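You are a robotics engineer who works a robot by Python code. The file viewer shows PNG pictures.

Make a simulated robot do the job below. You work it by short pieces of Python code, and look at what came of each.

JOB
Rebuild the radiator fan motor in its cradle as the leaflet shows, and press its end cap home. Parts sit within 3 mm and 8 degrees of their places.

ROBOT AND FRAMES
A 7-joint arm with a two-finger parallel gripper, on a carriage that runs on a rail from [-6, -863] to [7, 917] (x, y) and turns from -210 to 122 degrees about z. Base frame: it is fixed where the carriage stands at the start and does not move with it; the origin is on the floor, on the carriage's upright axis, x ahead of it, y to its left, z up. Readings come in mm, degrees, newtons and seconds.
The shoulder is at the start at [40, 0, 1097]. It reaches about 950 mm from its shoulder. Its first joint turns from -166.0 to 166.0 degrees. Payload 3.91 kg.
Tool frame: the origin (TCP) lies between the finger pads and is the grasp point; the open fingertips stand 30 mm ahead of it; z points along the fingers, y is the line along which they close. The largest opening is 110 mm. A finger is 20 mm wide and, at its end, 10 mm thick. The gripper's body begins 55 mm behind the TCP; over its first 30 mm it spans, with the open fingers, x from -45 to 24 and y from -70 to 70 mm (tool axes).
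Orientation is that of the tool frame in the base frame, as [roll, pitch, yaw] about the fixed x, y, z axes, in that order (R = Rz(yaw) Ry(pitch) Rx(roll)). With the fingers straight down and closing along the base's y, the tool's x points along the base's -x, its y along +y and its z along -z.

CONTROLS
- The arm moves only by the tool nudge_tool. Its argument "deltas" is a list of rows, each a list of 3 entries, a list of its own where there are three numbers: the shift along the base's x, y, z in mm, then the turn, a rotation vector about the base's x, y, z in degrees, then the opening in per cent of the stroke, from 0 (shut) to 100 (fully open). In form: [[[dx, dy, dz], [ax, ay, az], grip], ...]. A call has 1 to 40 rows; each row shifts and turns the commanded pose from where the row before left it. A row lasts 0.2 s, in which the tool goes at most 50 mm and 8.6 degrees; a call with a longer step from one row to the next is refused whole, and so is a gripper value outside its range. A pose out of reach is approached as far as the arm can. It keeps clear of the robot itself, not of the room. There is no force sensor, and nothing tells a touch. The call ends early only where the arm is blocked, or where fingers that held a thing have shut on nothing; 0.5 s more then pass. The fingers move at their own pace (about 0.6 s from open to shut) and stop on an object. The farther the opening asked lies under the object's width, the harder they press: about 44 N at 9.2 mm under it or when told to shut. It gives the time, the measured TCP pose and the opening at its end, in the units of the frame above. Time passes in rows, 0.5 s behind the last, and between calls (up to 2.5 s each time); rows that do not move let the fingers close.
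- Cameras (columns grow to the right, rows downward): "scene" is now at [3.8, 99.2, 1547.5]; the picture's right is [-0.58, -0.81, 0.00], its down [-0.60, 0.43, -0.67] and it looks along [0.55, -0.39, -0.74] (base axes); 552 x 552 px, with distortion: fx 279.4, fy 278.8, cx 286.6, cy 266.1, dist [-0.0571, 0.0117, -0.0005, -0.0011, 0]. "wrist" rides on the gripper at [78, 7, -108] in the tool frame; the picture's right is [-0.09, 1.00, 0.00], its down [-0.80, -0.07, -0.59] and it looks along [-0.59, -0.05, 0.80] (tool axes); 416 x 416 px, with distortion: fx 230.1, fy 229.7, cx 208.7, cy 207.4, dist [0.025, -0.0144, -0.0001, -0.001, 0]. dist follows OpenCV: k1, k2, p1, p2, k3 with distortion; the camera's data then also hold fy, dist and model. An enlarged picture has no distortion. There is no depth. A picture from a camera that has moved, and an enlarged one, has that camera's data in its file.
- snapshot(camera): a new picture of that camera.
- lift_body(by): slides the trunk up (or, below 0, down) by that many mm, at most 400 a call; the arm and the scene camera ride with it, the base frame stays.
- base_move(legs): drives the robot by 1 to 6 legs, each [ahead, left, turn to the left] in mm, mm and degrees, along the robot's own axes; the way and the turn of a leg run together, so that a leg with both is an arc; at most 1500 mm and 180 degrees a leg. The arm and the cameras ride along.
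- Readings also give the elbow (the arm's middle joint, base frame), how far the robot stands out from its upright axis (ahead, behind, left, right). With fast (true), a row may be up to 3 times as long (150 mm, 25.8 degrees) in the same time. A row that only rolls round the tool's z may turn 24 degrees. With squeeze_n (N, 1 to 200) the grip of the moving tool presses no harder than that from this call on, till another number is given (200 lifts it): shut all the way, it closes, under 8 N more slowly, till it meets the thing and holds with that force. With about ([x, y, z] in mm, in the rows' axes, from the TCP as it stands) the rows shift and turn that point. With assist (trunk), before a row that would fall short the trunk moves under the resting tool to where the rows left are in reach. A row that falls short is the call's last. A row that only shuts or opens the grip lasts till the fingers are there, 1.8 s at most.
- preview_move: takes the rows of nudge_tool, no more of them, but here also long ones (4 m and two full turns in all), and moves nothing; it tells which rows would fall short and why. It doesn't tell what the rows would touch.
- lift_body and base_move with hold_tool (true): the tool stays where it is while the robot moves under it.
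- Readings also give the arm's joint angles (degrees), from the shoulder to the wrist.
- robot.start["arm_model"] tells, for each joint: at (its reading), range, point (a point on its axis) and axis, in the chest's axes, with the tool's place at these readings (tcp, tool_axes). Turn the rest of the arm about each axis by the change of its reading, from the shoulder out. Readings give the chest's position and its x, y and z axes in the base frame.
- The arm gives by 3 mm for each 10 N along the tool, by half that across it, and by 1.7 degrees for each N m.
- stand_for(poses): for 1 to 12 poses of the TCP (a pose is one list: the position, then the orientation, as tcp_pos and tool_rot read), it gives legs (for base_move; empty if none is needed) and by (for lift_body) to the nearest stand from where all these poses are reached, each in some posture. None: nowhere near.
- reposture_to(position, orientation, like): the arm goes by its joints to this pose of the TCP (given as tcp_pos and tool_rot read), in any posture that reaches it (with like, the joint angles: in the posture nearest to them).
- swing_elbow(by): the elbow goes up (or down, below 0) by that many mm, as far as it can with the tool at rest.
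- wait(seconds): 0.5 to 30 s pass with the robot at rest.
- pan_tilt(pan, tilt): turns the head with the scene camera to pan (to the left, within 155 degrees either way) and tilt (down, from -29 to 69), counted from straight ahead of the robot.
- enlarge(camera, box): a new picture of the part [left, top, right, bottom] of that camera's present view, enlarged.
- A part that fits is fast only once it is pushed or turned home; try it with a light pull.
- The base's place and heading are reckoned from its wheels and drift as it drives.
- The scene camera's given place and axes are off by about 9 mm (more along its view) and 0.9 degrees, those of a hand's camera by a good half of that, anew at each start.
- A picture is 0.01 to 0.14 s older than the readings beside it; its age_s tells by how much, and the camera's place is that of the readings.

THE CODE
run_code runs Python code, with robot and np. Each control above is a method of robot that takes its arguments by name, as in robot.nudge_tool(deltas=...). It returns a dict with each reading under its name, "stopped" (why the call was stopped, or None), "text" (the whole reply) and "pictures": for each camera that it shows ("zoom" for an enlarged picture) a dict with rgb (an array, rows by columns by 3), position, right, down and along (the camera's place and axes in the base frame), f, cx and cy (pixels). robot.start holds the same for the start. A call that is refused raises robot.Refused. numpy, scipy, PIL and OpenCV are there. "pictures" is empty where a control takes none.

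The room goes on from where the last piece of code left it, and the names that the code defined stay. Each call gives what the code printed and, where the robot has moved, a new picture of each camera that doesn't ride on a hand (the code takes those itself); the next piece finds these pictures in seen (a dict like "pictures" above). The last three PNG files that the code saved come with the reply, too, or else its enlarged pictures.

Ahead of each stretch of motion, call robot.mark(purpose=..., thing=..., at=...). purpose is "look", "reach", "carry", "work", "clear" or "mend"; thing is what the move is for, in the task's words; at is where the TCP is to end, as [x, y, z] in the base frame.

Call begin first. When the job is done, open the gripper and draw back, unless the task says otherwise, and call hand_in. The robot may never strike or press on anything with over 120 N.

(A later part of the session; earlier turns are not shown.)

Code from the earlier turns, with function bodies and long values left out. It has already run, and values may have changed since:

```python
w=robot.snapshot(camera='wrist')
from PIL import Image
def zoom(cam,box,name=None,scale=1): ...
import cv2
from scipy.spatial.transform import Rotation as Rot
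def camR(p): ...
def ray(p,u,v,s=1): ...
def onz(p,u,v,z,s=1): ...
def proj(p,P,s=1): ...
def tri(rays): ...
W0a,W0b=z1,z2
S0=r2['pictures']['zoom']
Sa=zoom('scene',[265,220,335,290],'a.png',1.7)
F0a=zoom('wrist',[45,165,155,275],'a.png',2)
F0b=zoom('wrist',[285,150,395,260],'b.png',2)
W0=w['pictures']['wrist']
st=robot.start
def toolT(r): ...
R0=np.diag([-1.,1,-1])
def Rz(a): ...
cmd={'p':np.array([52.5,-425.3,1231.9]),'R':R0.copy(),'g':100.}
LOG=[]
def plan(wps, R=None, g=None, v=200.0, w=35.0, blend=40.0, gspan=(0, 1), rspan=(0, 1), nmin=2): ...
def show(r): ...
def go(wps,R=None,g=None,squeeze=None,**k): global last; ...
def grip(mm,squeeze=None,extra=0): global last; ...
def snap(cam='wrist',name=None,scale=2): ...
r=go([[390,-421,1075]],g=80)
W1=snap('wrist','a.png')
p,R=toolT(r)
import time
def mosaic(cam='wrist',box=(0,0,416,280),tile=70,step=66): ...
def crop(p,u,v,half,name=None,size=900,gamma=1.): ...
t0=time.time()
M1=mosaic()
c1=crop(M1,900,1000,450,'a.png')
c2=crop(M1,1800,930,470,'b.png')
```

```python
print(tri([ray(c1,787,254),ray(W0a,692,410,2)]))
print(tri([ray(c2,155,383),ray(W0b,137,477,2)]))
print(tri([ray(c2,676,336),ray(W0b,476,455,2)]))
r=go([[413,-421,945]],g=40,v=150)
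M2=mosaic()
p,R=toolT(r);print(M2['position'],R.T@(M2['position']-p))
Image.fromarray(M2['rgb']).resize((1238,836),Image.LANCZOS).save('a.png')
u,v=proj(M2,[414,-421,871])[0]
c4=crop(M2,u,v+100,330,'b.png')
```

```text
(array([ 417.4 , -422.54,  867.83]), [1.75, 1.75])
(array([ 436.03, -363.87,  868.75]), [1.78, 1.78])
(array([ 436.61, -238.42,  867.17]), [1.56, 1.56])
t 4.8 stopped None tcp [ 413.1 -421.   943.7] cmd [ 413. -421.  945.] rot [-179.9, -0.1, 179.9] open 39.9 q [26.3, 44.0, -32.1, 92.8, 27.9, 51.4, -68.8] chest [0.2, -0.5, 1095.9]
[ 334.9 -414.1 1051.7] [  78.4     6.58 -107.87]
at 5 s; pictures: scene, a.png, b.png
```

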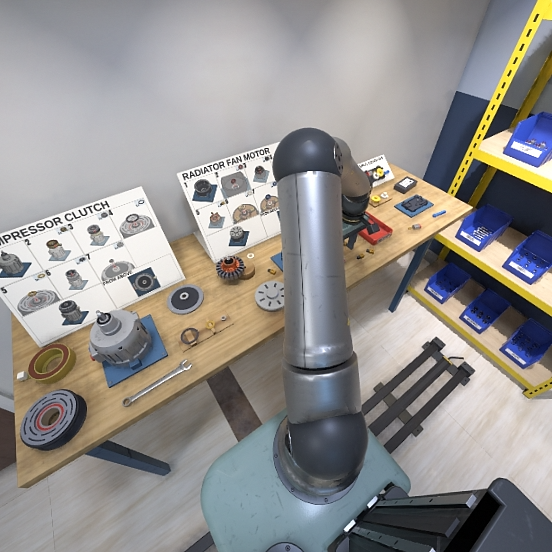

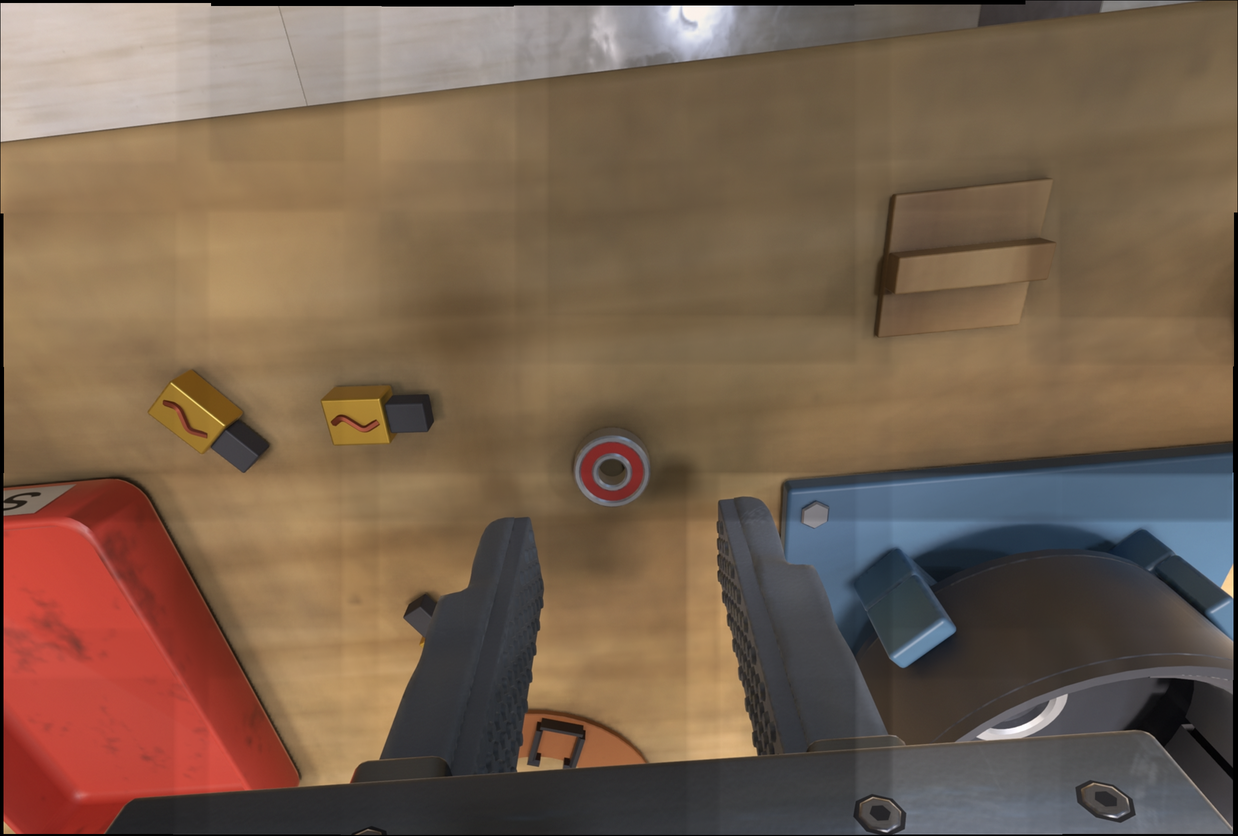

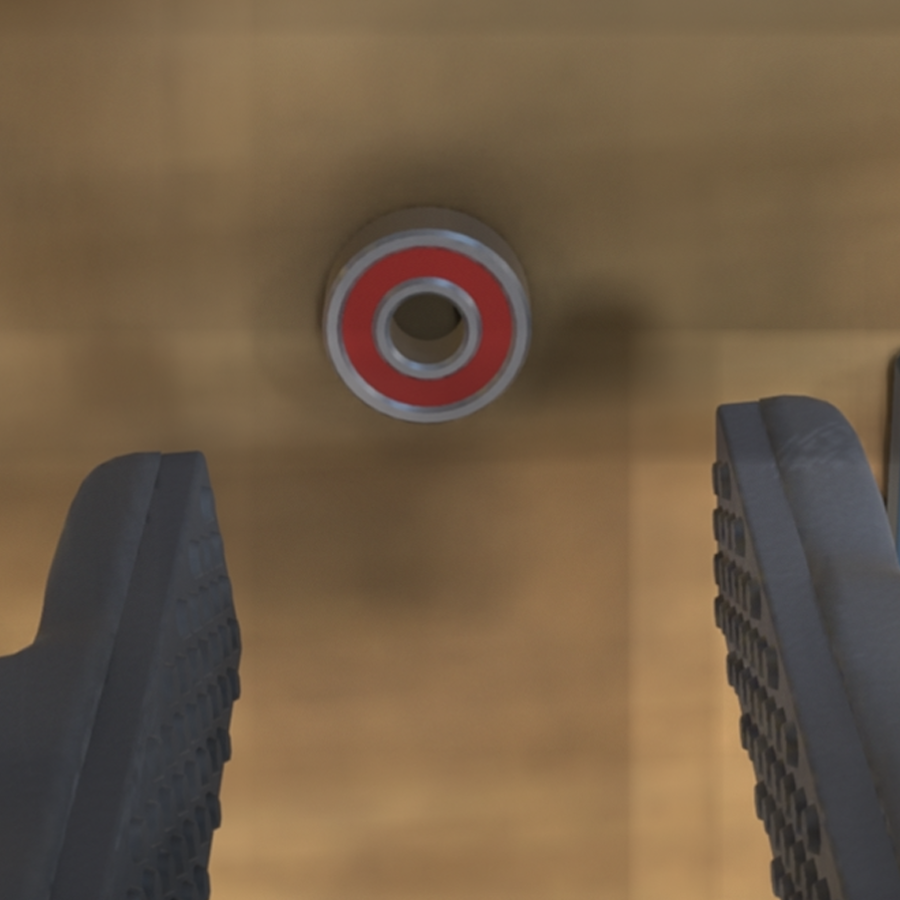

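```python
from PIL import ImageDraw
def montage(cells,name,cols=4,size=250,gamma=0.8):
    # cells: (pic,u,v,half,label)
    rows=(len(cells)+cols-1)//cols;im=Image.new('RGB',(cols*size,rows*size));Q=[]
    for i,(p,u,v,h,lab) in enumerate(cells):
        q=crop(p,u,v,h,size=size,gamma=gamma);x,y=(i%cols)*size,(i//cols)*size
        im.paste(Image.fromarray(q['rgb']),(x,y));q['cx']+=x;q['cy']+=y;Q.append(q)
        d=ImageDraw.Draw(im);d.text((x+3,y+3),f'{i} {lab}',fill=(0,255,0));c=size//2
        for a,b in((-12,-4),(4,12)):
            d.line([x+c+a,y+c,x+c+b,y+c],fill=(0,255,0));d.line([x+c,y+c+a,x+c,y+c+b],fill=(0,255,0))
        d.rectangle([x,y,x+size-1,y+size-1],outline=(0,0,0))
    im.save(name);return Q
def un(u,v,s): return (u+.5)/s-.5,(v+.5)/s-.5
cells=[(W0a,*un(692,410,2),20,'red0'),(c1,787,254,60,'red1'),(c4,428,327,125,'red2'),(W0b,*un(477,347,2),28,'blue0'),
(W0b,*un(137,477,2),10,'boltA0'),(c2,155,383,30,'boltA1'),(M2,1631,1030,45,'boltA2'),(c2,708,108,90,'blue1'),
(W0b,*un(476,456,2),10,'boltB0'),(c2,676,336,30,'boltB1'),(Sa,*un(812,587,1.7),16,'boltAs'),(Sa,*un(406,813,1.7),16,'boltBs'),
(W0b,*un(177,338,2),12,'rest0'),(c2,227,69,30,'rest1'),(M2,1798,517,45,'rest2'),(c2,148,783,25,'boltC1')]
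Q1=montage(cells,'a.png')
cells=[(W0a,*un(485,398,2),12,'b2a0'),(c1,446,216,30,'b2a1'),(M2,667,888,45,'b2a2'),(F0a,*un(612,97,2),20,'L110'),
(W0a,*un(353,376,2),12,'b1a0'),(c1,228,176,30,'b1a1'),(M2,297,822,45,'b1a2'),(F0b,*un(98,93,2),20,'R110'),
(c1,431,500,30,'L80'),(c2,281,502,30,'R80'),(c4,202,452,42,'L40'),(c4,718,405,42,'R40'),
(F0a,*un(675,280,2),20,'Lf110'),(F0b,*un(70,290,2),20,'Rf110'),(c1,471,642,30,'Lf80'),(c2,268,647,30,'Rf80')]
Q2=montage(cells,'b.png')
```

```text
at 5 s; pictures: a.png, b.png
```

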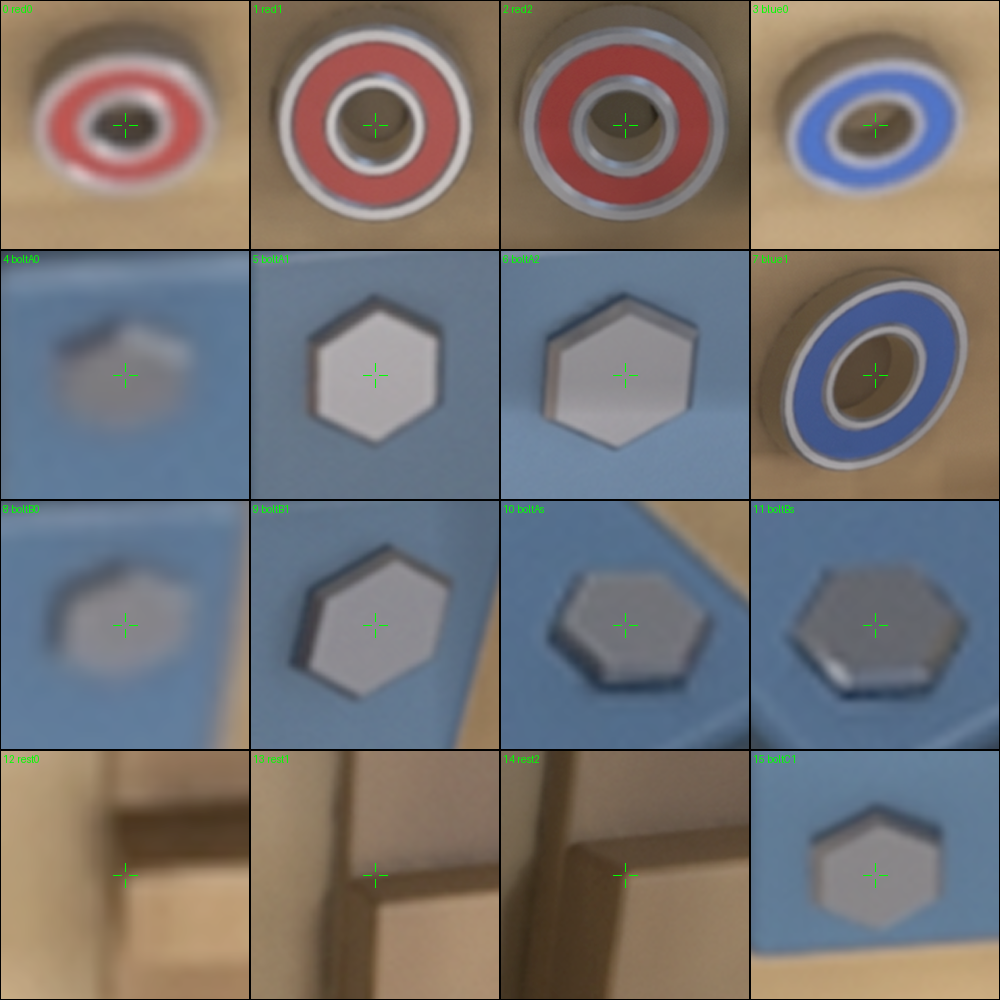

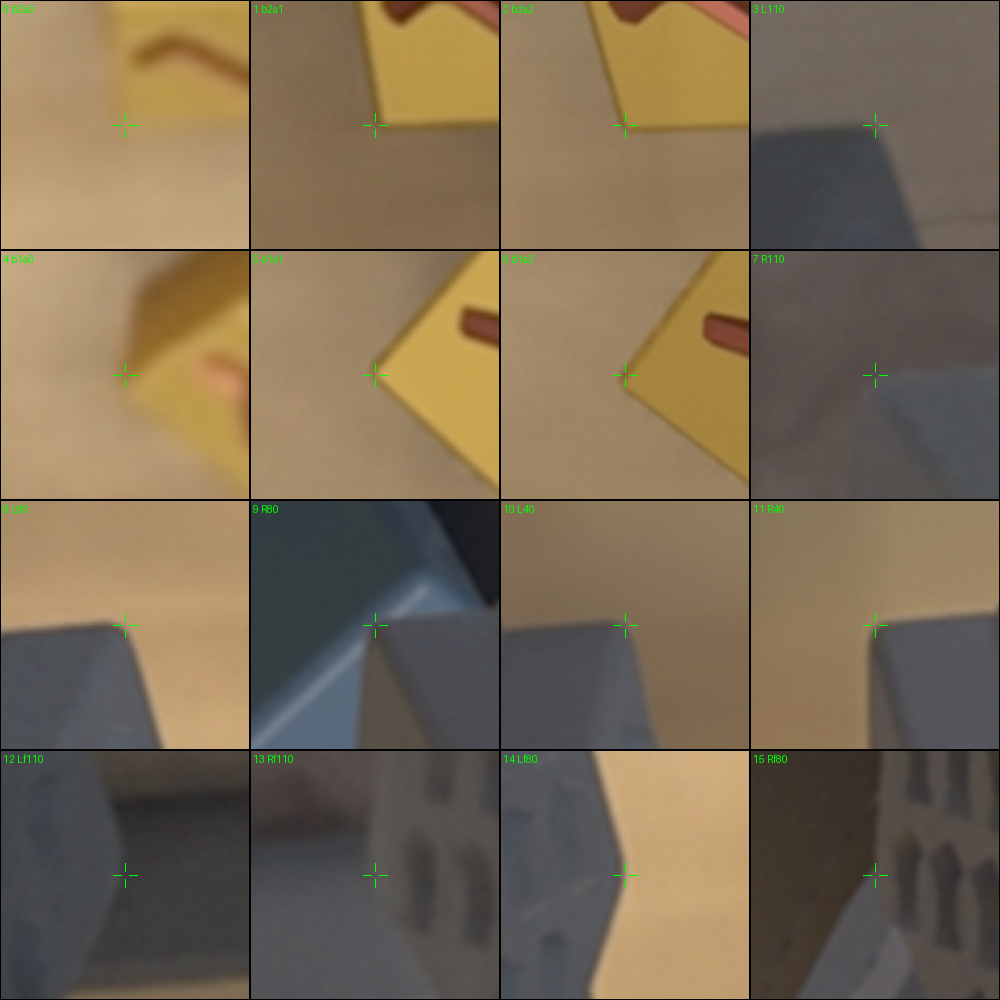

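```python
from scipy.optimize import least_squares
OBS=[];FING=[];FLINE=[]
def vid(p): return tuple(np.round(np.r_[p['position'],p['along'],p['right']],4))
def nxy(p,u,v): return np.array([(u-p['cx'])/p['f'],(v-p['cy'])/p['f']])
VIEWS={}
def addview(p):
    k=vid(p)
    if k not in VIEWS: VIEWS[k]=dict(pos=np.array(p['position'],float),R=camR(p),scene=p['position'][2]>1400 and p['position'][0]<100 and p['position'][1]>0,d=np.zeros(6))
    return k
def ob(name,p,u,v,sig=0.6): OBS.append((name,addview(p),nxy(p,u,v),sig/1372.))
for n,i,u,v,s in [('red',0,125,125,.6),('red',1,375,124,.4),('red',2,624,124.5,.5),('blue',3,875,126,.6),('blue',7,875,375,.7),
 ('boltA',4,123,385,.8),('boltA',5,377,376,.4),('boltA',6,623,380,.5),('boltB',8,128,627,.8),('boltB',9,377,626,.5),('boltA',10,633,619,.6),('boltB',11,878,619,.6),
 ('rest',12,128,873,1),('rest',13,376,903,.7),('rest',14,625,873,.8),('boltC',15,881,877,.5)]: ob(n,Q1[i],u,v,s)
ob('blue',S0,372,352,2)
for n,i,u,v,s in [('b2a',0,118,130,1.5),('b2a',1,381,131,.7),('b2a',2,623,132,.7),('b1a',4,120,385,1.5),('b1a',5,371,374,.7),('b1a',6,618,382,.7)]: ob(n,Q2[i],u,v,s)
for i,u,v,sx,sy,o,s in [(3,878,123,1,-1,110.1,1.5),(7,870,376,1,1,110.1,1.5),(8,125,621,1,-1,80,1),(9,369,617,1,1,80,1),(10,627,620,1,-1,40,1),(11,869,624,1,1,40,1),
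  (12,128,850,-1,-1,110.1,3),(13,366,880,-1,1,110.1,3),(14,626,865,-1,-1,80,2),(15,874,880,-1,1,80,4)]:
    FING.append((nxy(Q2[i],u,v),sx,sy,o,s/1372))
Rs=[toolT(st)[1].T@camR(W0),toolT(M1['read'])[1].T@camR(M1),toolT(M2['read'])[1].T@camR(M2)]
Rtc=Rot.from_matrix(Rs).mean().as_matrix();ptc=np.array([78.,7.,-107.6])
print([Rot.from_matrix(x@Rtc.T).as_rotvec(degrees=True) for x in Rs], Rot.from_matrix(np.array(st['arm_model']['tool_axes'])@camR(W0)@Rtc.T).as_rotvec(degrees=True))
def ex(v): return Rot.from_rotvec(v,degrees=True).as_matrix()
CAL=dict(w=np.zeros(6),s=np.zeros(6),k=0.,fin=np.array([10,.5,30.]));PTS={}
def ba(sp=0.25,sr=0.05,sk=0.003,verbose=True):
    names=sorted({o[0] for o in OBS if len({x[1] for x in OBS if x[0]==o[0]})>1});ks=list(VIEWS)
    for n in names:
        if n not in PTS:
            rr=[]
            for o in OBS:
                if o[0]==n:
                    V=VIEWS[o[1]];d=V['R']@np.r_[o[2],1];rr.append((V['pos'],d/np.linalg.norm(d)))
            PTS[n]=tri(rr)[0]
    x0=np.r_[CAL['w'],CAL['s'],CAL['k'],CAL['fin'],np.concatenate([VIEWS[k]['d'] for k in ks]),np.concatenate([PTS[n] for n in names])]
    O=[o for o in OBS if o[0] in names];vi=np.array([ks.index(o[1]) for o in O]);pi=np.array([names.index(o[0]) for o in O])
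    xy=np.array([o[2] for o in O]);sg=np.array([o[3] for o in O]);sc=np.array([VIEWS[k]['scene'] for k in ks])
    VP=np.array([VIEWS[k]['pos'] for k in ks]);VR=np.array([VIEWS[k]['R'] for k in ks])
    def res(x,parts=False):
        w_,s_,k,fin=x[:6],x[6:12],x[12],x[13:16];D=x[16:16+6*len(ks)].reshape(-1,6);P=x[16+6*len(ks):].reshape(-1,3)
        C=np.where(sc[:,None],s_,w_);RR=ex(D[:,3:])@VR@ex(C[:,3:]);PP=VP+D[:,:3]+np.einsum('nij,nj->ni',VR,C[:,:3])
        c=np.einsum('ni,nij->nj',P[pi]-PP[vi],RR[vi]);a=(c[:,:2]/c[:,2:]*np.where(sc[vi],1,1+k)[:,None]-xy)/sg[:,None]
        Rc=Rtc@ex(w_[3:]);pc=ptc+Rtc@w_[:3];b=[]
        for q,sx,sy,o,s in FING:
            c=(np.array([sx*fin[0],sy*(o/2+fin[1]),fin[2]])-pc)@Rc;b.append((c[:2]/c[2]*(1+k)-q)/s)
        if parts: return a,np.array(b)
        return np.r_[a.ravel(),np.ravel(b),w_[:3]/4,w_[3:]/.5,s_[:3]/7,s_[3:]/.7,k/sk,(fin-[10,.5,30])/[.4,.4,.1],(D[:,:3]/sp).ravel(),(D[:,3:]/sr).ravel()]
    S=least_squares(res,x0,loss='soft_l1',f_scale=2.5,x_scale='jac');x=S.x
    sd=np.sqrt(np.diag(np.linalg.inv(S.jac.T@S.jac)))
    CAL.update(w=x[:6],s=x[6:12],k=x[12],fin=x[13:16]);o=16+6*len(ks)
    for i,k in enumerate(ks): VIEWS[k]['d']=x[16+6*i:22+6*i]
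    for i,n in enumerate(names): PTS[n]=x[o+3*i:o+3*i+3]
    print('cost',round(S.cost,1),'w',CAL['w'],'sd',sd[:6],'s',CAL['s'],'k',round(CAL['k'],4),round(sd[12],4),'fin',CAL['fin'])
    if verbose:
        for k in ks: print(VIEWS[k]['pos'],VIEWS[k]['d'])
        for i,n in enumerate(names): print(n,PTS[n],sd[o+3*i:o+3*i+3])
        a,b=res(x,True);print('big',[(O[i][0],int(vi[i]),a[i]) for i in range(len(O)) if np.abs(a[i]).max()>2]);print('fing',b.ravel())
ba()
```

```text
[array([ 0.02, -0.12,  0.02]), array([ 0.04,  0.02, -0.  ]), array([-0.06,  0.1 , -0.02])] [ 0.   -0.02  0.03]
cost 8.5 w [-1.46 -1.94  1.42  0.09 -0.23  0.5 ] sd [0.28 0.27 0.67 0.09 0.09 0.07] s [ 0.76  0.75  0.91 -0.13  0.06  0.02] k -0.0012 0.0026 fin [ 9.64  0.71 30.  ]
[ -25.5 -417.4 1339.8] [ 0.05 -0.04 -0.   -0.02 -0.01 -0.01]
[ 311.7 -414.3 1182.2] [-0.14  0.17  0.12  0.05  0.03 -0.03]
[ 334.9 -414.1 1051.7] [ 0.09 -0.13 -0.12 -0.02 -0.01  0.03]
[   3.8   99.2 1547.5] [-0. -0. -0.  0.  0. -0.]
b1a [ 384.63 -546.37  869.77] [0.49 0.63 1.01]
b2a [ 398.33 -500.28  870.  ] [0.53 0.53 1.13]
blue [ 384.51 -247.17  866.09] [0.55 0.65 1.  ]
boltA [ 433.65 -367.42  869.07] [0.57 0.4  1.04]
boltB [ 434.73 -243.17  868.59] [0.63 0.69 1.06]
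red [ 415.65 -425.61  865.05] [0.54 0.34 1.08]
rest [ 367.02 -352.71  869.48] [0.45 0.43 1.06]
big []
fing [-0.44 -0.08 -0.21  0.35  0.27 -0.14 -0.36  0.5   0.07 -0.3   0.25 -0.44 -0.3   0.79  0.42 -0.86  0.25  0.86  0.18 -0.74]
at 5 s; pictures: none, as the robot has not moved
```

```python
def cor(p,d=None):
    if p.get('cor'): return p
    k=vid(p);scene=p['position'][2]>1400 and p['position'][1]>0
    C=CAL['s'] if scene else CAL['w'];D=(VIEWS[k]['d'] if k in VIEWS else np.zeros(6)) if d is None else d
    R=camR(p);RR=ex(D[3:])@R@ex(C[3:]);q=dict(p)
    q.update(position=np.array(p['position'])+D[:3]+R@C[:3],right=RR[:,0],down=RR[:,1],along=RR[:,2],cor=True,f=p['f']*(1 if scene else 1+CAL['k']));return q
def tool(p):
    k=vid(p);D=VIEWS[k]['d'] if k in VIEWS else np.zeros(6)
    R=ex(D[3:])@camR(p)@Rtc.T;return np.array(p['position'])+D[:3]-R@ptc,R
def intool(p):
    # the same picture with the camera given in a frame that rides on the tool: origin TCP, axes as the base's at yaw 0
    RR=R0@Rtc@ex(CAL['w'][3:]);q=dict(p)
    q.update(position=R0@(ptc+Rtc@CAL['w'][:3]),right=RR[:,0],down=RR[:,1],along=RR[:,2],cor=True,f=p['f']*(1+CAL['k']));return q
from scipy.ndimage import map_coordinates,gaussian_filter1d
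def circ(c,r,a,n=None):
    a=np.radians(a);P=np.c_[np.cos(a),np.sin(a),0*a]*r
    if n is not None: P=P@ex(np.r_[n,0]).T
    return P+np.array(c)
def edges(p,c,r,arcs=((0,360),),band=4,step=3,n=None,sign=0,sig=0.8,minm=1.0):
    a=np.concatenate([np.arange(x,y,step) for x,y in arcs]).astype(float)
    uv=proj(p,circ(c,r,a,n));t=proj(p,circ(c,r,a+.5,n))-proj(p,circ(c,r,a-.5,n));t/=np.linalg.norm(t,axis=1)[:,None];N=np.c_[t[:,1],-t[:,0]]
    N*=np.sign(np.sum(N*(uv-proj(p,c)),1))[:,None]
    s=np.arange(-band-3,band+3.01,0.25);pts=uv[:,None]+N[:,None]*s[None,:,None]
    I=np.stack([np.mean([map_coordinates(p['rgb'][...,k],[pts[...,1]+j*t[:,1:2],pts[...,0]+j*t[:,0:1]],order=1,output=float) for j in(-2,-1,0,1,2)],0) for k in range(3)],-1)
    g=gaussian_filter1d(I,sig*4,axis=1,order=1)*4
    m=np.linalg.norm(g,axis=2) if np.isscalar(sign) and sign==0 else (g@(np.ones(3)*sign))
    m[:,np.abs(s)>band]=0;j=m.argmax(1);ok=(m.max(1)>minm)&(np.abs(s[j])<band-0.1)
    return pts[np.arange(len(a)),j][ok]
def planepts(p,E,z):
    R=camR(p);d=np.c_[(E[:,0]-p['cx'])/p['f'],(E[:,1]-p['cy'])/p['f'],np.ones(len(E))]@R.T;o=np.array(p['position'])
    return o+d*((z-o[2])/d[:,2])[:,None]
def fitc(P,r=None):
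    c0=P[:,:2].mean(0)
    A=np.c_[2*P[:,:2],np.ones(len(P))];s=np.linalg.lstsq(A,(P[:,:2]**2).sum(1),rcond=None)[0];c0=s[:2];r0=np.sqrt(s[2]+c0@c0)
    f=lambda x:np.linalg.norm(P[:,:2]-x[:2],axis=1)-(x[2] if r is None else r)
    S=least_squares(f,np.r_[c0,r0],loss='cauchy',f_scale=0.1);return S.x[:2],(S.x[2] if r is None else r),float(np.median(np.abs(S.fun)))
def cfit(p,c,r,arcs=((0,360),),band=5,fix=False,**k):
    c=np.array(c,float)
    for b in (band,max(2,band/2),2):
        E=edges(p,c,r,arcs,b,**k);cc,r,e=fitc(planepts(p,E,c[2]),r if fix else None);c[:2]=cc
    return c,round(float(r),3),round(e,3),len(E)
def overlay(p,curves,name,pts=(),gamma=1.):
    im=(255*(p['rgb']/255.)**gamma).astype(np.uint8).copy();cols=[(0,255,0),(255,255,0),(0,255,255),(255,0,255),(255,80,80),(255,255,255)]
    for i,C in enumerate(curves):
        for u,v in proj(p,C):
            if abs(u)<1e4 and abs(v)<1e4: cv2.circle(im,(int(round(u*16)),int(round(v*16))),14,cols[i%6],-1,cv2.LINE_AA,4)
    for P in pts:
        u,v=proj(p,P)[0];cv2.drawMarker(im,(int(round(u)),int(round(v))),(0,255,0),cv2.MARKER_CROSS,12,1)
    Image.fromarray(im).save(name)
AA=np.arange(0,360,5.)
for p in (cor(M1),cor(M2)):
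    print(cfit(p,PTS['red'],9.1,band=3,sign=np.array([-1,.5,.5])),cfit(p,PTS['red'],5.8,band=3,sign=np.array([1,-.5,-.5])),cfit(p,PTS['red'],11,((-100,100),),band=3,sign=np.array([1,0,-1])))
c=PTS['red'];overlay(crop(cor(c4),428,320,140),[circ(c,11,AA),circ(c-[0,0,7],11,AA),circ(c,4,AA),circ(c-[0,0,7],4,AA)],'a.png',gamma=.7)
print(tool(M2))
```

```text
(array([ 415.76, -425.63,  865.05]), 8.967, 0.001, 120) (array([ 415.77, -425.63,  865.05]), 5.792, 0.001, 120) (array([ 415.81, -425.59,  865.05]), 10.949, 0.003, 67)
(array([ 415.85, -425.66,  865.05]), 8.958, 0.0, 120) (array([ 415.86, -425.66,  865.05]), 5.831, 0.001, 120) (array([ 415.85, -425.62,  865.05]), 10.934, 0.059, 66)
(array([ 412.64, -421.4 ,  943.74]), array([[-1.,  0., -0.],
       [ 0.,  1., -0.],
       [ 0., -0., -1.]]))
at 5 s; pictures: a.png
```

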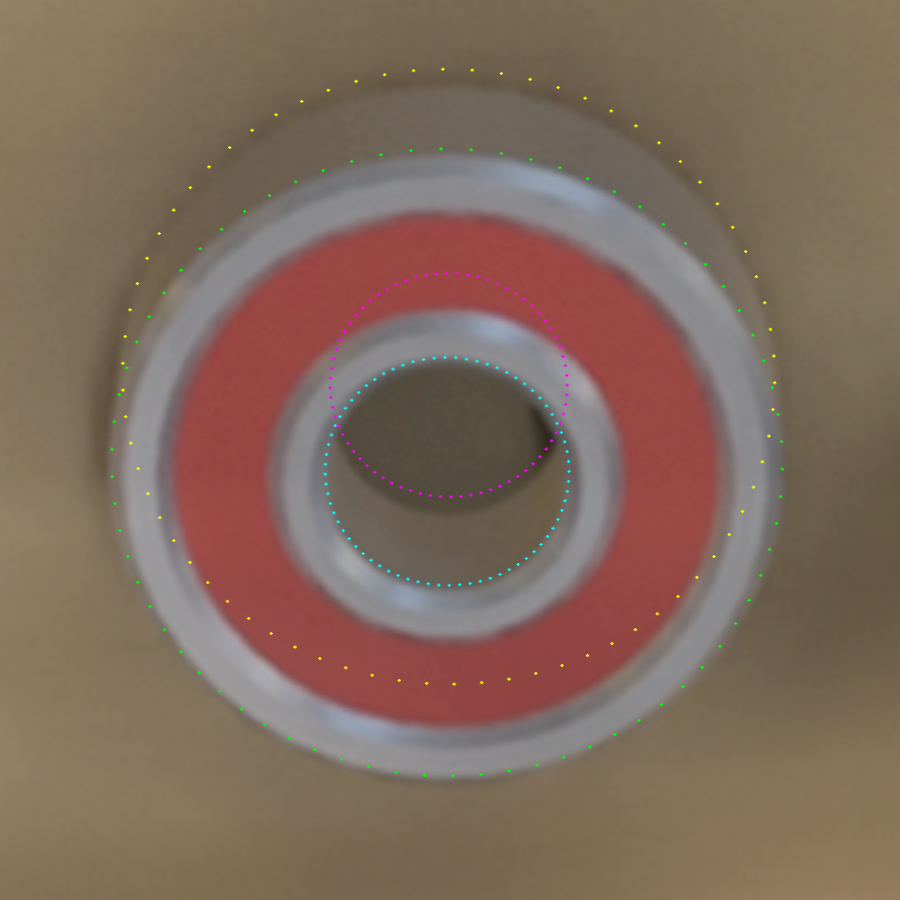

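```python
def edges(p,c,r,arcs=((0,360),),band=4,step=3,n=None,sign=0,sig=0.8,minm=1.0):
    a=np.concatenate([np.arange(x,y,step) for x,y in arcs]).astype(float)
    uv=proj(p,circ(c,r,a,n));t=proj(p,circ(c,r,a+.5,n))-proj(p,circ(c,r,a-.5,n));t/=np.linalg.norm(t,axis=1)[:,None];N=np.c_[t[:,1],-t[:,0]]
    N*=np.sign(np.sum(N*(uv-proj(p,c)),1))[:,None]
    return search(p,uv,t,N,band,sign,sig,minm)
def search(p,uv,t,N,band,sign=0,sig=.8,minm=1.):
    s=np.arange(-band-3,band+3.01,0.25);pts=uv[:,None]+N[:,None]*s[None,:,None]
    I=np.stack([np.mean([map_coordinates(p['rgb'][...,k],[pts[...,1]+j*t[:,1:2],pts[...,0]+j*t[:,0:1]],order=1,output=float) for j in(-2,-1,0,1,2)],0) for k in range(3)],-1)
    g=gaussian_filter1d(I,sig*4,axis=1,order=1)*4
    m=np.linalg.norm(g,axis=2) if np.isscalar(sign) and sign==0 else (g@(np.ones(3)*sign))
    m2=m.copy();m2[:,np.abs(s)>band]=-1e9;j=m2.argmax(1);i=np.arange(len(uv));ok=(m2.max(1)>minm)&(np.abs(s[j])<band-0.1)
    A,B,C=m[i,j-1],m[i,j],m[i,j+1];off=np.clip(0.5*(A-C)/np.minimum(A-2*B+C,-1e-9),-.5,.5)*.25
    return (pts[i,j]+N*off[:,None])[ok]
HC=np.array([496.3,-305.8])
a,b=cor(Sa),cor(c2)
print('gapL',tri([ray(a,306,447,1.7),ray(b,672,696)]))
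print('gapF',tri([ray(a,592,482,1.7),ray(b,497,529)]))
print('gapR',tri([ray(a,627,286,1.7),ray(b,253,728)]))
print('notch',tri([ray(a,668,293,1.7),ray(b,238,698)]))
for z in (880,885,890,895): print(onz(a,463,481,z,1.7),onz(a,463,494,z,1.7))
for nm,p in (('a.png',crop(a,275,235,160)),('b.png',crop(b,470,680,280)),('c.png',crop(cor(M2),2100,1300,380))):
    overlay(p,[circ([*HC,932],53,AA),circ([*HC,926],48.5,AA),circ([*HC,886],16,AA)],nm,gamma=.6)
```

```text
gapL (array([ 496.11, -258.04,  930.19]), [0.2, 0.2])
gapF (array([ 448.68, -304.98,  930.31]), [0.2, 0.2])
gapR (array([ 495.68, -353.33,  929.95]), [0.2, 0.2])
notch (array([ 485.42, -357.74,  932.58]), [0.61, 0.61])
[ 504.2  -312.05  880.  ] [ 500.63 -309.33  880.  ]
[ 500.44 -308.97  885.  ] [ 496.9  -306.27  885.  ]
[ 496.69 -305.89  890.  ] [ 493.17 -303.21  890.  ]
[ 492.93 -302.81  895.  ] [ 489.43 -300.15  895.  ]
at 5 s; pictures: a.png, b.png, c.png
```

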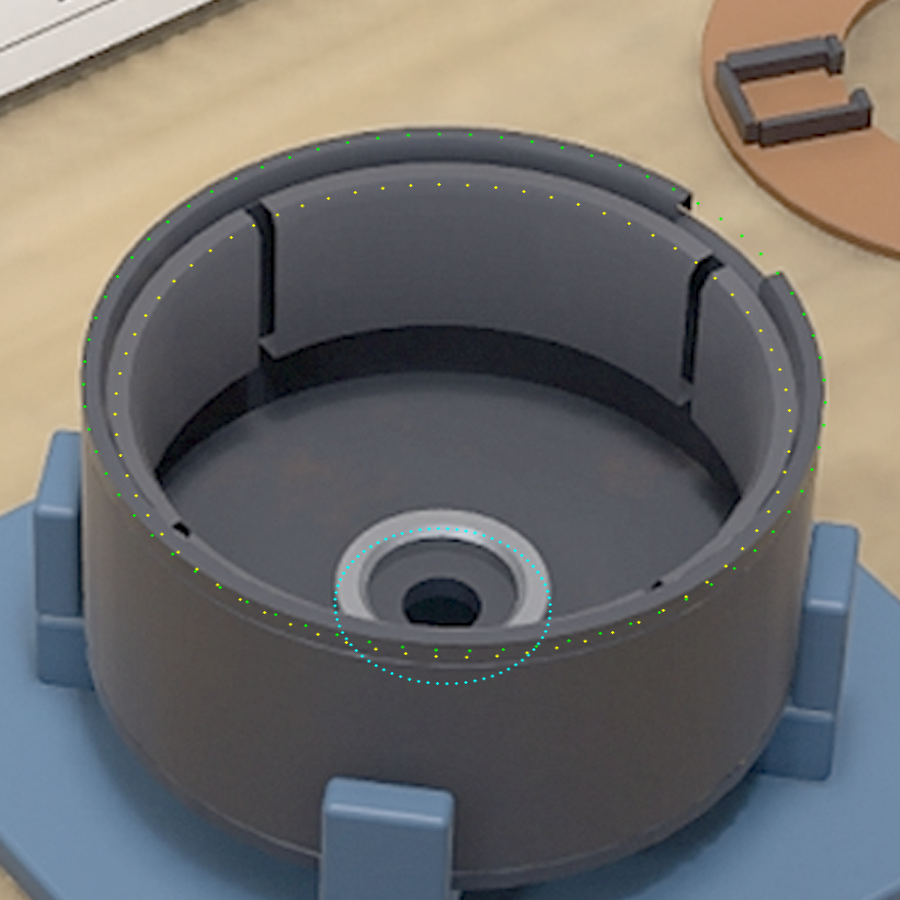

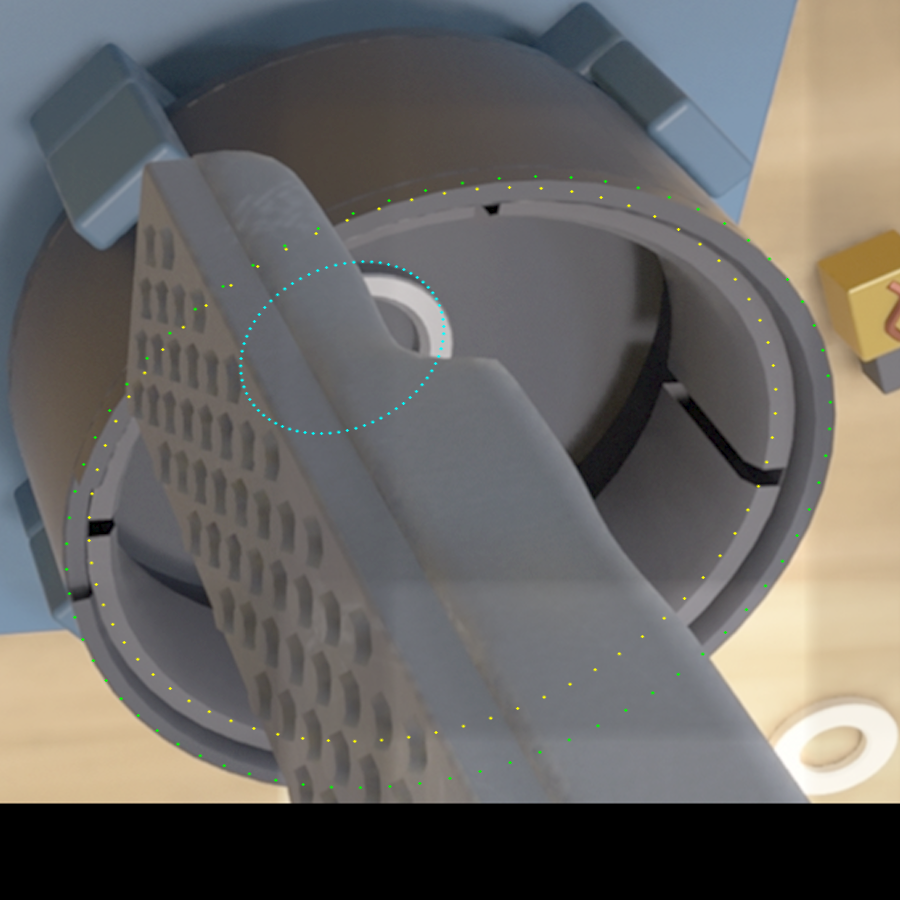

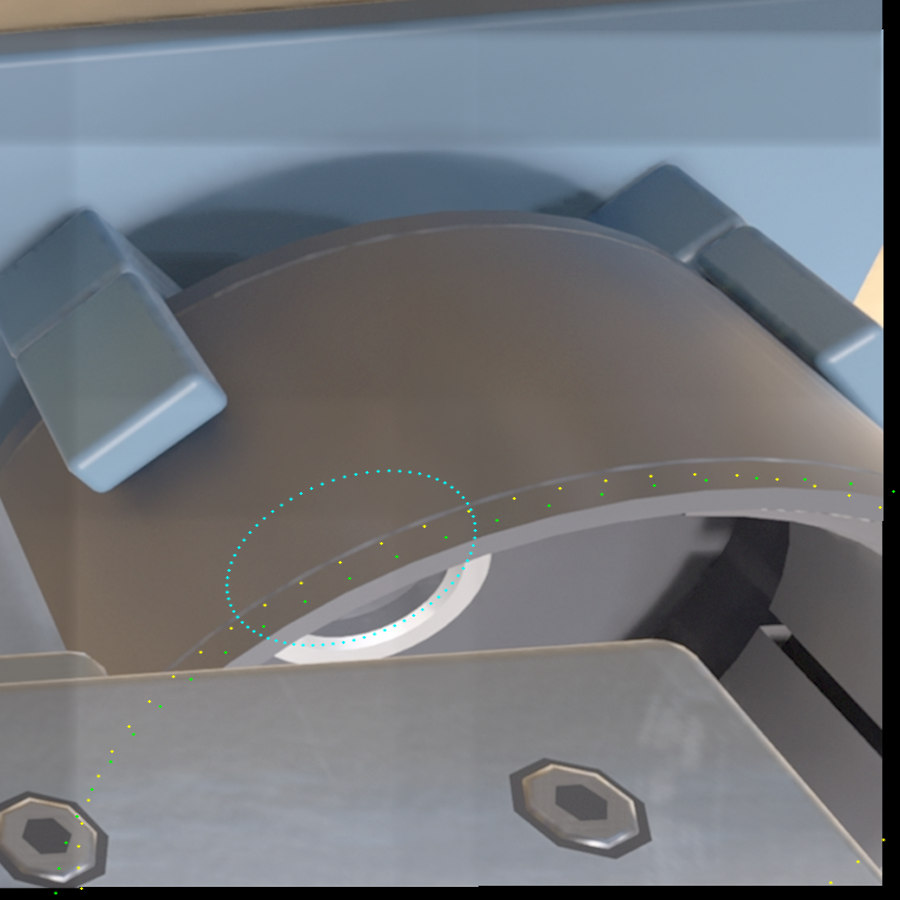

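```python
def sync(p=None,rot=False):
    p=snap() if p is None else p
    P,R=tool(p);e=Rot.from_matrix(R@cmd['R'].T).as_rotvec(degrees=True)
    print('tool',P,'err',P-cmd['p'],'roterr',e);cmd['p']=P
    if rot: cmd['R']=R
    return P,R
sync(M2)
robot.mark(purpose='reach',thing='red bearing',at=[415.8,-425.6,891.3])
r=go([[415.8,-425.6,915],[415.8,-425.6,891.3]],g=34,v=70)
M3=mosaic();sync(M3)
Image.fromarray(M3['rgb']).resize((1238,836),Image.LANCZOS).save('a.png')
p=cor(M3)
print(cfit(p,PTS['red'],9,band=8,sign=np.array([-1,.5,.5])),cfit(p,PTS['red'],5.8,band=8,sign=np.array([1,-.5,-.5])))
c=PTS['red'];overlay(crop(p,*proj(p,c)[0],260),[circ(c,11,AA),circ(c-[0,0,7],10.5,AA)],'b.png',gamma=.7)
```

```text
tool [ 412.64 -421.4   943.74] err [-0.36 -0.4  -1.26] roterr [-0.05  0.18 -0.05]
t 6.5 stopped None tcp [ 415.7 -426.7  893.2] cmd [ 415.8 -425.6  891.3] rot [180.0, -0.1, 179.9] open 34.0 q [28.5, 49.2, -29.1, 91.8, 29.9, 47.1, -69.9] chest [0.2, -0.5, 1095.9]
tool [ 417.   -426.24  894.39] err [ 1.2  -0.64  3.09] roterr [ 0.    0.15 -0.11]
code12:34: RuntimeWarning: Mean of empty slice.
  c0=P[:,:2].mean(0)
numpy/_core/_methods.py:136: RuntimeWarning: invalid value encountered in divide
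  ret = um.true_divide(
numpy/_core/fromnumeric.py:3860: RuntimeWarning: Mean of empty slice.
  return _methods._mean(a, axis=axis, dtype=dtype,
numpy/_core/_methods.py:144: RuntimeWarning: invalid value encountered in scalar divide
  ret = ret.dtype.type(ret / rcount)
code13:4: RuntimeWarning: invalid value encountered in divide
  uv=proj(p,circ(c,r,a,n));t=proj(p,circ(c,r,a+.5,n))-proj(p,circ(c,r,a-.5,n));t/=np.linalg.norm(t,axis=1)[:,None];N=np.c_[t[:,1],-t[:,0]]
(array([  0.  ,   0.  , 865.05]), 0.0, nan, 0) (array([  0.  ,   0.  , 865.05]), 0.0, nan, 0)
at 6 s; pictures: scene, a.png, b.png
```

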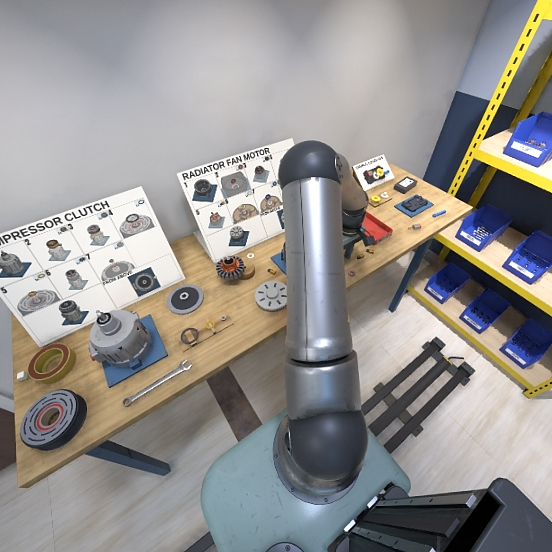

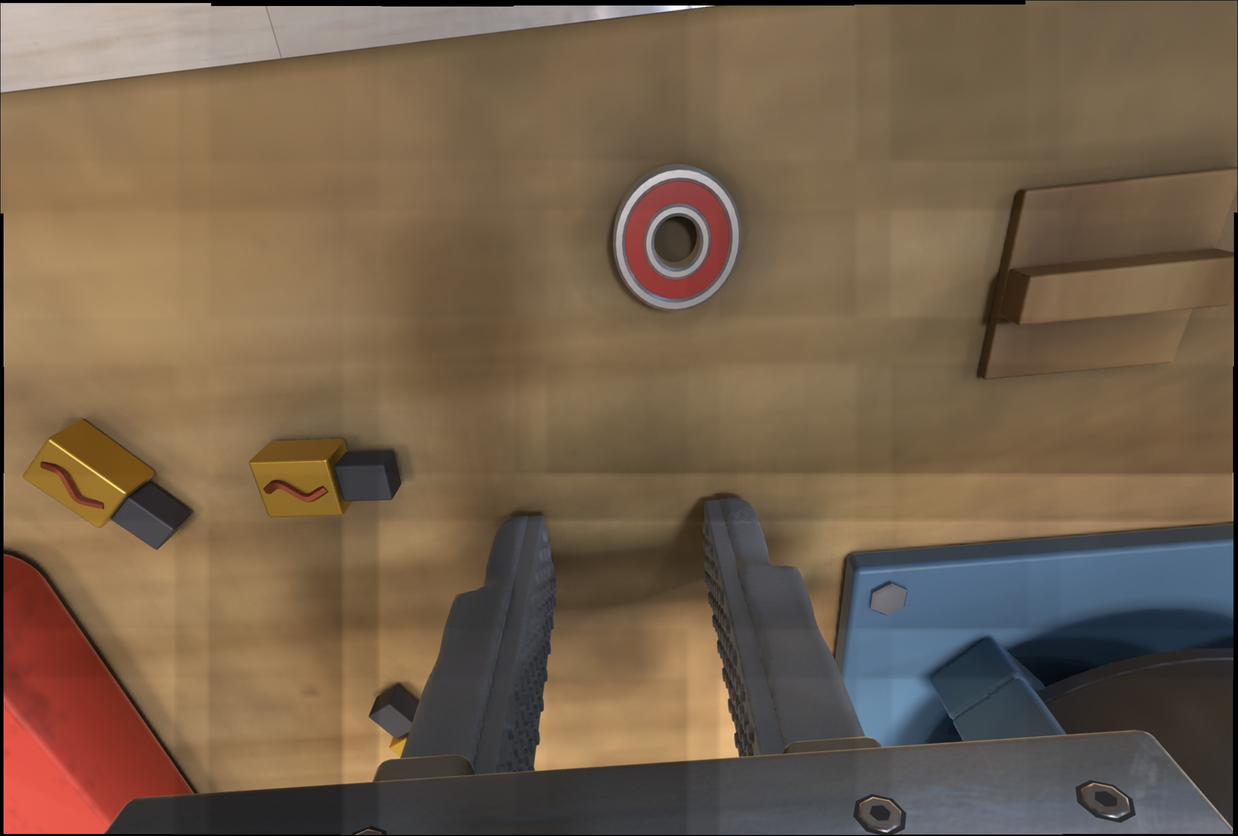

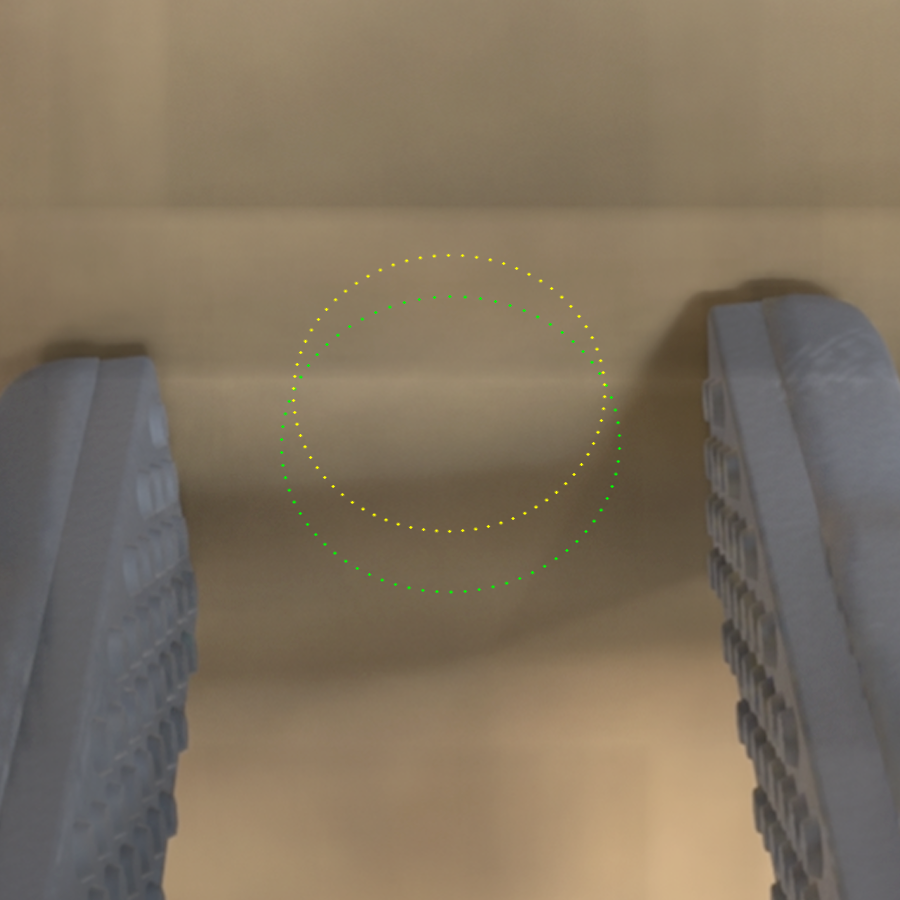

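```python
cells=[]
for n in ['boltA','rest','b1a','b2a']: cells.append((M3,*proj(cor(M3),PTS[n])[0],55,n))
NEW={'rbase':onz(cor(M3),1970,758,860),'rbase2':onz(cor(M3),2048,380,860),'b2c':onz(cor(M3),684,1027,870),'b1c':onz(cor(M3),206,1056,870),'b3k':onz(cor(M3),738,1428,867),'knot':onz(cor(M3),618,1382,858)}
for n in ['rbase','rbase2','b2c','b1c']:
    for M,h in((M1,25),(M2,42),(M3,55)): cells.append((M,*proj(cor(M),NEW[n])[0],h,n))
Q1=montage(cells,'a.png')
cells=[]
for n in ['b3k','knot']:
    for M,h in((M1,25),(M2,42),(M3,55)): cells.append((M,*proj(cor(M),NEW[n])[0],h,n))
NEW['post']=onz(cor(M2),1806,1334,903)
for M,h in((M1,25),(M2,42)): cells.append((M,*proj(cor(M),NEW['post'])[0],h,'post'))
Q2=montage(cells,'b.png')
for i in range(3):
    q=snap();print(q['position'],q['along'],q['age_s'])
print(M3['position'])
```

```text
[ 339.3 -419.1 1002.2] [ 0.59 -0.05 -0.81] 0.106
[ 339.3 -419.1 1002.2] [ 0.59 -0.05 -0.81] 0.106
[ 339.3 -419.1 1002.2] [ 0.59 -0.05 -0.81] 0.106
[ 339.3 -419.1 1002.2]
at 6 s; pictures: a.png, b.png
```

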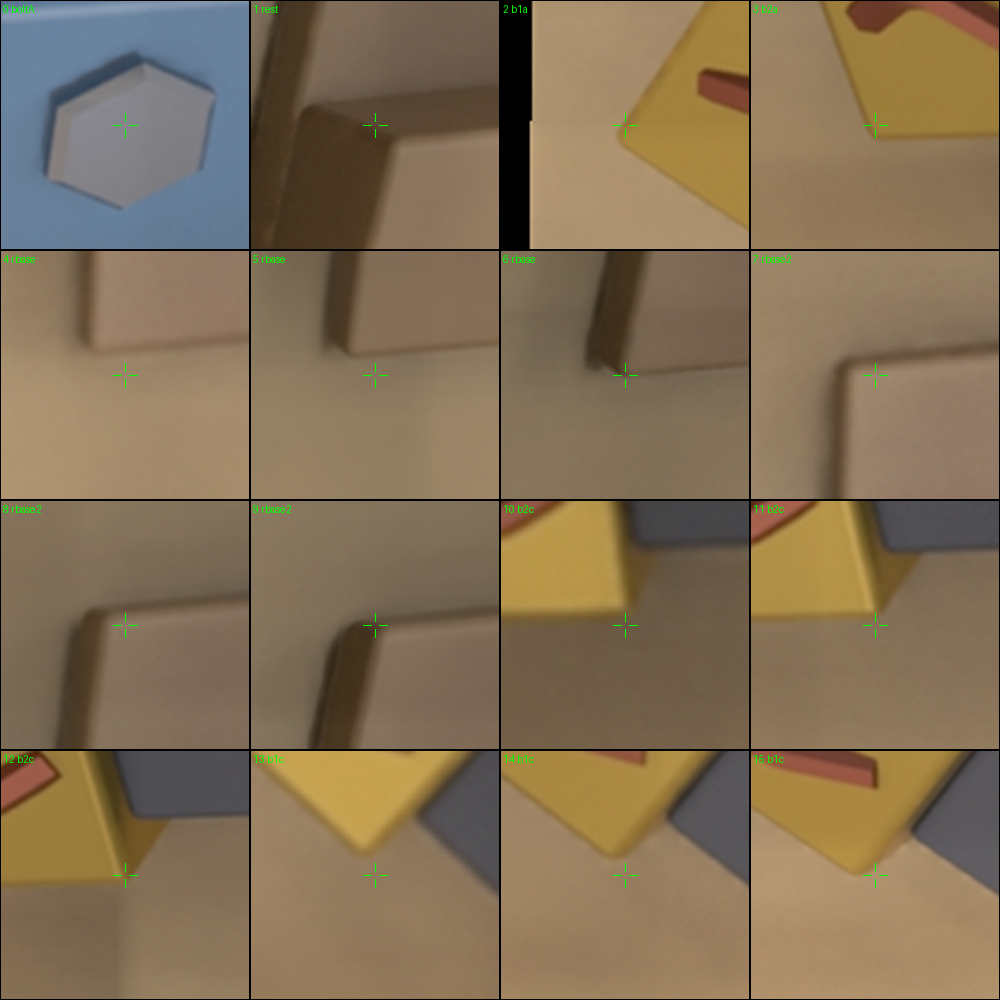

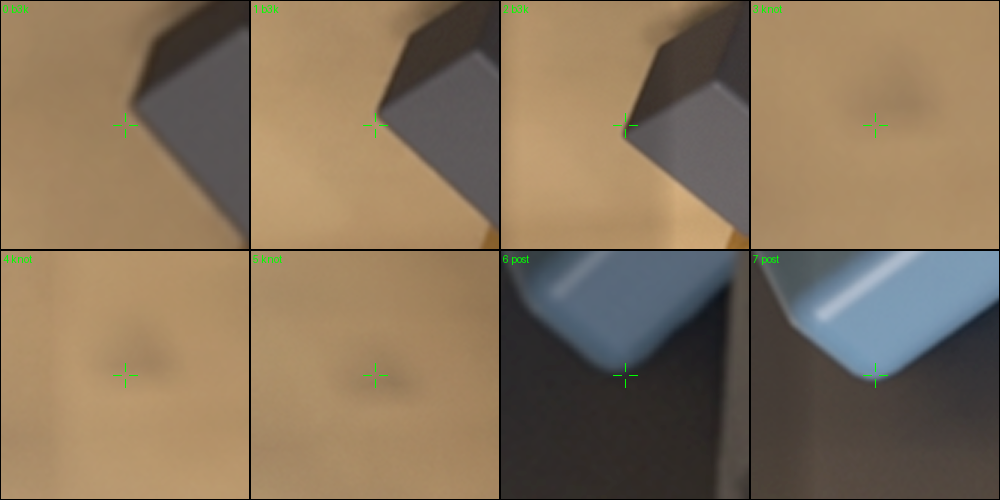

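```python
for n,i,u,v,s in [('boltA',0,133,135,.5),('rest',1,395,137,.8),('b1a',2,615,139,.7),('b2a',3,872,140,.7),('rbase',4,90,352,.7),('rbase',5,348,357,.7),('rbase',6,620,376,.7),
 ('rbase2',7,848,365,.7),('rbase2',8,103,612,.7),('rbase2',9,380,627,.7),('b2c',10,628,613,.8),('b2c',11,878,614,.8),('b2c',12,127,882,.8),('b1c',13,364,858,.7),('b1c',14,614,861,.7),('b1c',15,858,877,.7)]: ob(n,Q1[i],u,v,s)
for n,i,u,v,s in [('b3k',0,130,107,.7),('b3k',1,376,116,.7),('b3k',2,622,136,.7),('knot',3,892,94,1.5),('knot',4,138,358,2),('knot',5,382,378,2.5),('post',6,617,375,1),('post',7,873,381,1)]: ob(n,Q2[i],u,v,s)
ba(sp=0.7,sr=0.08)
for M in (M1,M2,M3): print(tool(M)[0],M['read']['tcp_pos'],M['cmd']['p'])
p=cor(M3);z=PTS['red'][2];c=onz(p,1355,476,z);print(c)
print(cfit(p,c,9,band=8,sign=np.array([-1,.5,.5])),cfit(p,c,5.8,band=8,sign=np.array([1,-.5,-.5])))
for p in (cor(M1),cor(M2)):
    print(cfit(p,PTS['red'],9.,band=3,sign=np.array([-1,.5,.5])),cfit(p,PTS['red'],5.8,band=3,sign=np.array([1,-.5,-.5])))
p=cor(M3);c=cfit(p,c,9,band=8,sign=np.array([-1,.5,.5]))[0]
overlay(crop(p,*proj(p,c)[0],180),[circ(c-[0,0,.3],11,AA),circ(c-[0,0,6.3],11,AA),circ(c,4,AA),circ(c-[0,0,6.3],4,AA)],'b.png',gamma=.7)
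```

```text
cost 13.5 w [-1.48 -2.15  1.26  0.02 -0.22  0.49] sd [0.4  0.4  0.69 0.14 0.14 0.08] s [ 1.16  0.35  2.09 -0.15  0.01  0.06] k -0.0004 0.0028 fin [ 9.65  0.71 30.  ]
[ -25.5 -417.4 1339.8] [ 0.13 -0.04 -0.06 -0.03  0.01  0.02]
[ 311.7 -414.3 1182.2] [-0.29  0.39  0.37  0.04  0.01 -0.06]
[ 334.9 -414.1 1051.7] [ 0.27  0.03  0.27 -0.04 -0.    0.01]
[   3.8   99.2 1547.5] [ 0.   -0.02 -0.02  0.    0.   -0.  ]
[ 339.3 -419.1 1002.2] [-0.11 -0.36 -0.57  0.04 -0.01  0.03]
b1a [ 384.67 -545.97  870.65] [0.65 0.76 1.1 ]
b1c [ 397.41 -537.02  870.56] [0.68 0.76 1.13]
b2a [ 398.32 -499.99  870.94] [0.67 0.65 1.12]
b2c [ 399.19 -484.43  871.17] [0.7  0.63 1.22]
b3k [ 458.23 -498.45  869.14] [0.85 0.67 1.15]
blue [ 384.83 -247.05  866.16] [0.72 0.81 1.17]
boltA [ 434.21 -367.17  868.64] [0.73 0.56 1.07]
boltB [ 435.14 -242.96  868.57] [0.81 0.84 1.2 ]
knot [ 455.66 -516.5   860.29] [1.12 0.95 1.64]
post [ 464.34 -349.41  904.65] [1.01 0.65 1.27]
rbase [ 386.88 -353.    862.53] [0.66 0.6  1.19]
rbase2 [ 355.13 -352.71  862.21] [0.6  0.59 1.18]
red [ 415.88 -425.54  865.39] [0.72 0.51 1.21]
rest [ 367.14 -352.71  870.04] [0.61 0.57 1.09]
big []
fing [-0.45 -0.17 -0.2   0.44  0.25 -0.23 -0.34  0.59  0.07 -0.34  0.26 -0.39 -0.29  0.76  0.39 -0.82  0.26  0.82  0.17 -0.72]
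[ 388.97 -421.12 1074.66] [389.1, -421.2, 1075.1] [ 390. -421. 1075.]
[ 412.79 -421.32  944.11] [413.1, -421.0, 943.7] [ 413. -421.  945.]
[ 416.92 -426.48  893.84] [415.7, -426.7, 893.2] [ 415.8 -425.6  891.3]
[ 356.02 -412.13  865.39]
(array([ 356.66, -412.32,  865.39]), 8.957, 0.007, 120) (array([ 356.67, -412.32,  865.39]), 5.865, 0.005, 120)
(array([ 415.99, -425.53,  865.39]), 8.965, 0.015, 120) (array([ 416.  , -425.54,  865.39]), 5.789, 0.017, 120)
(array([ 416.07, -425.61,  865.39]), 8.961, 0.014, 120) (array([ 416.08, -425.61,  865.39]), 5.834, 0.012, 120)
at 6 s; pictures: b.png
```

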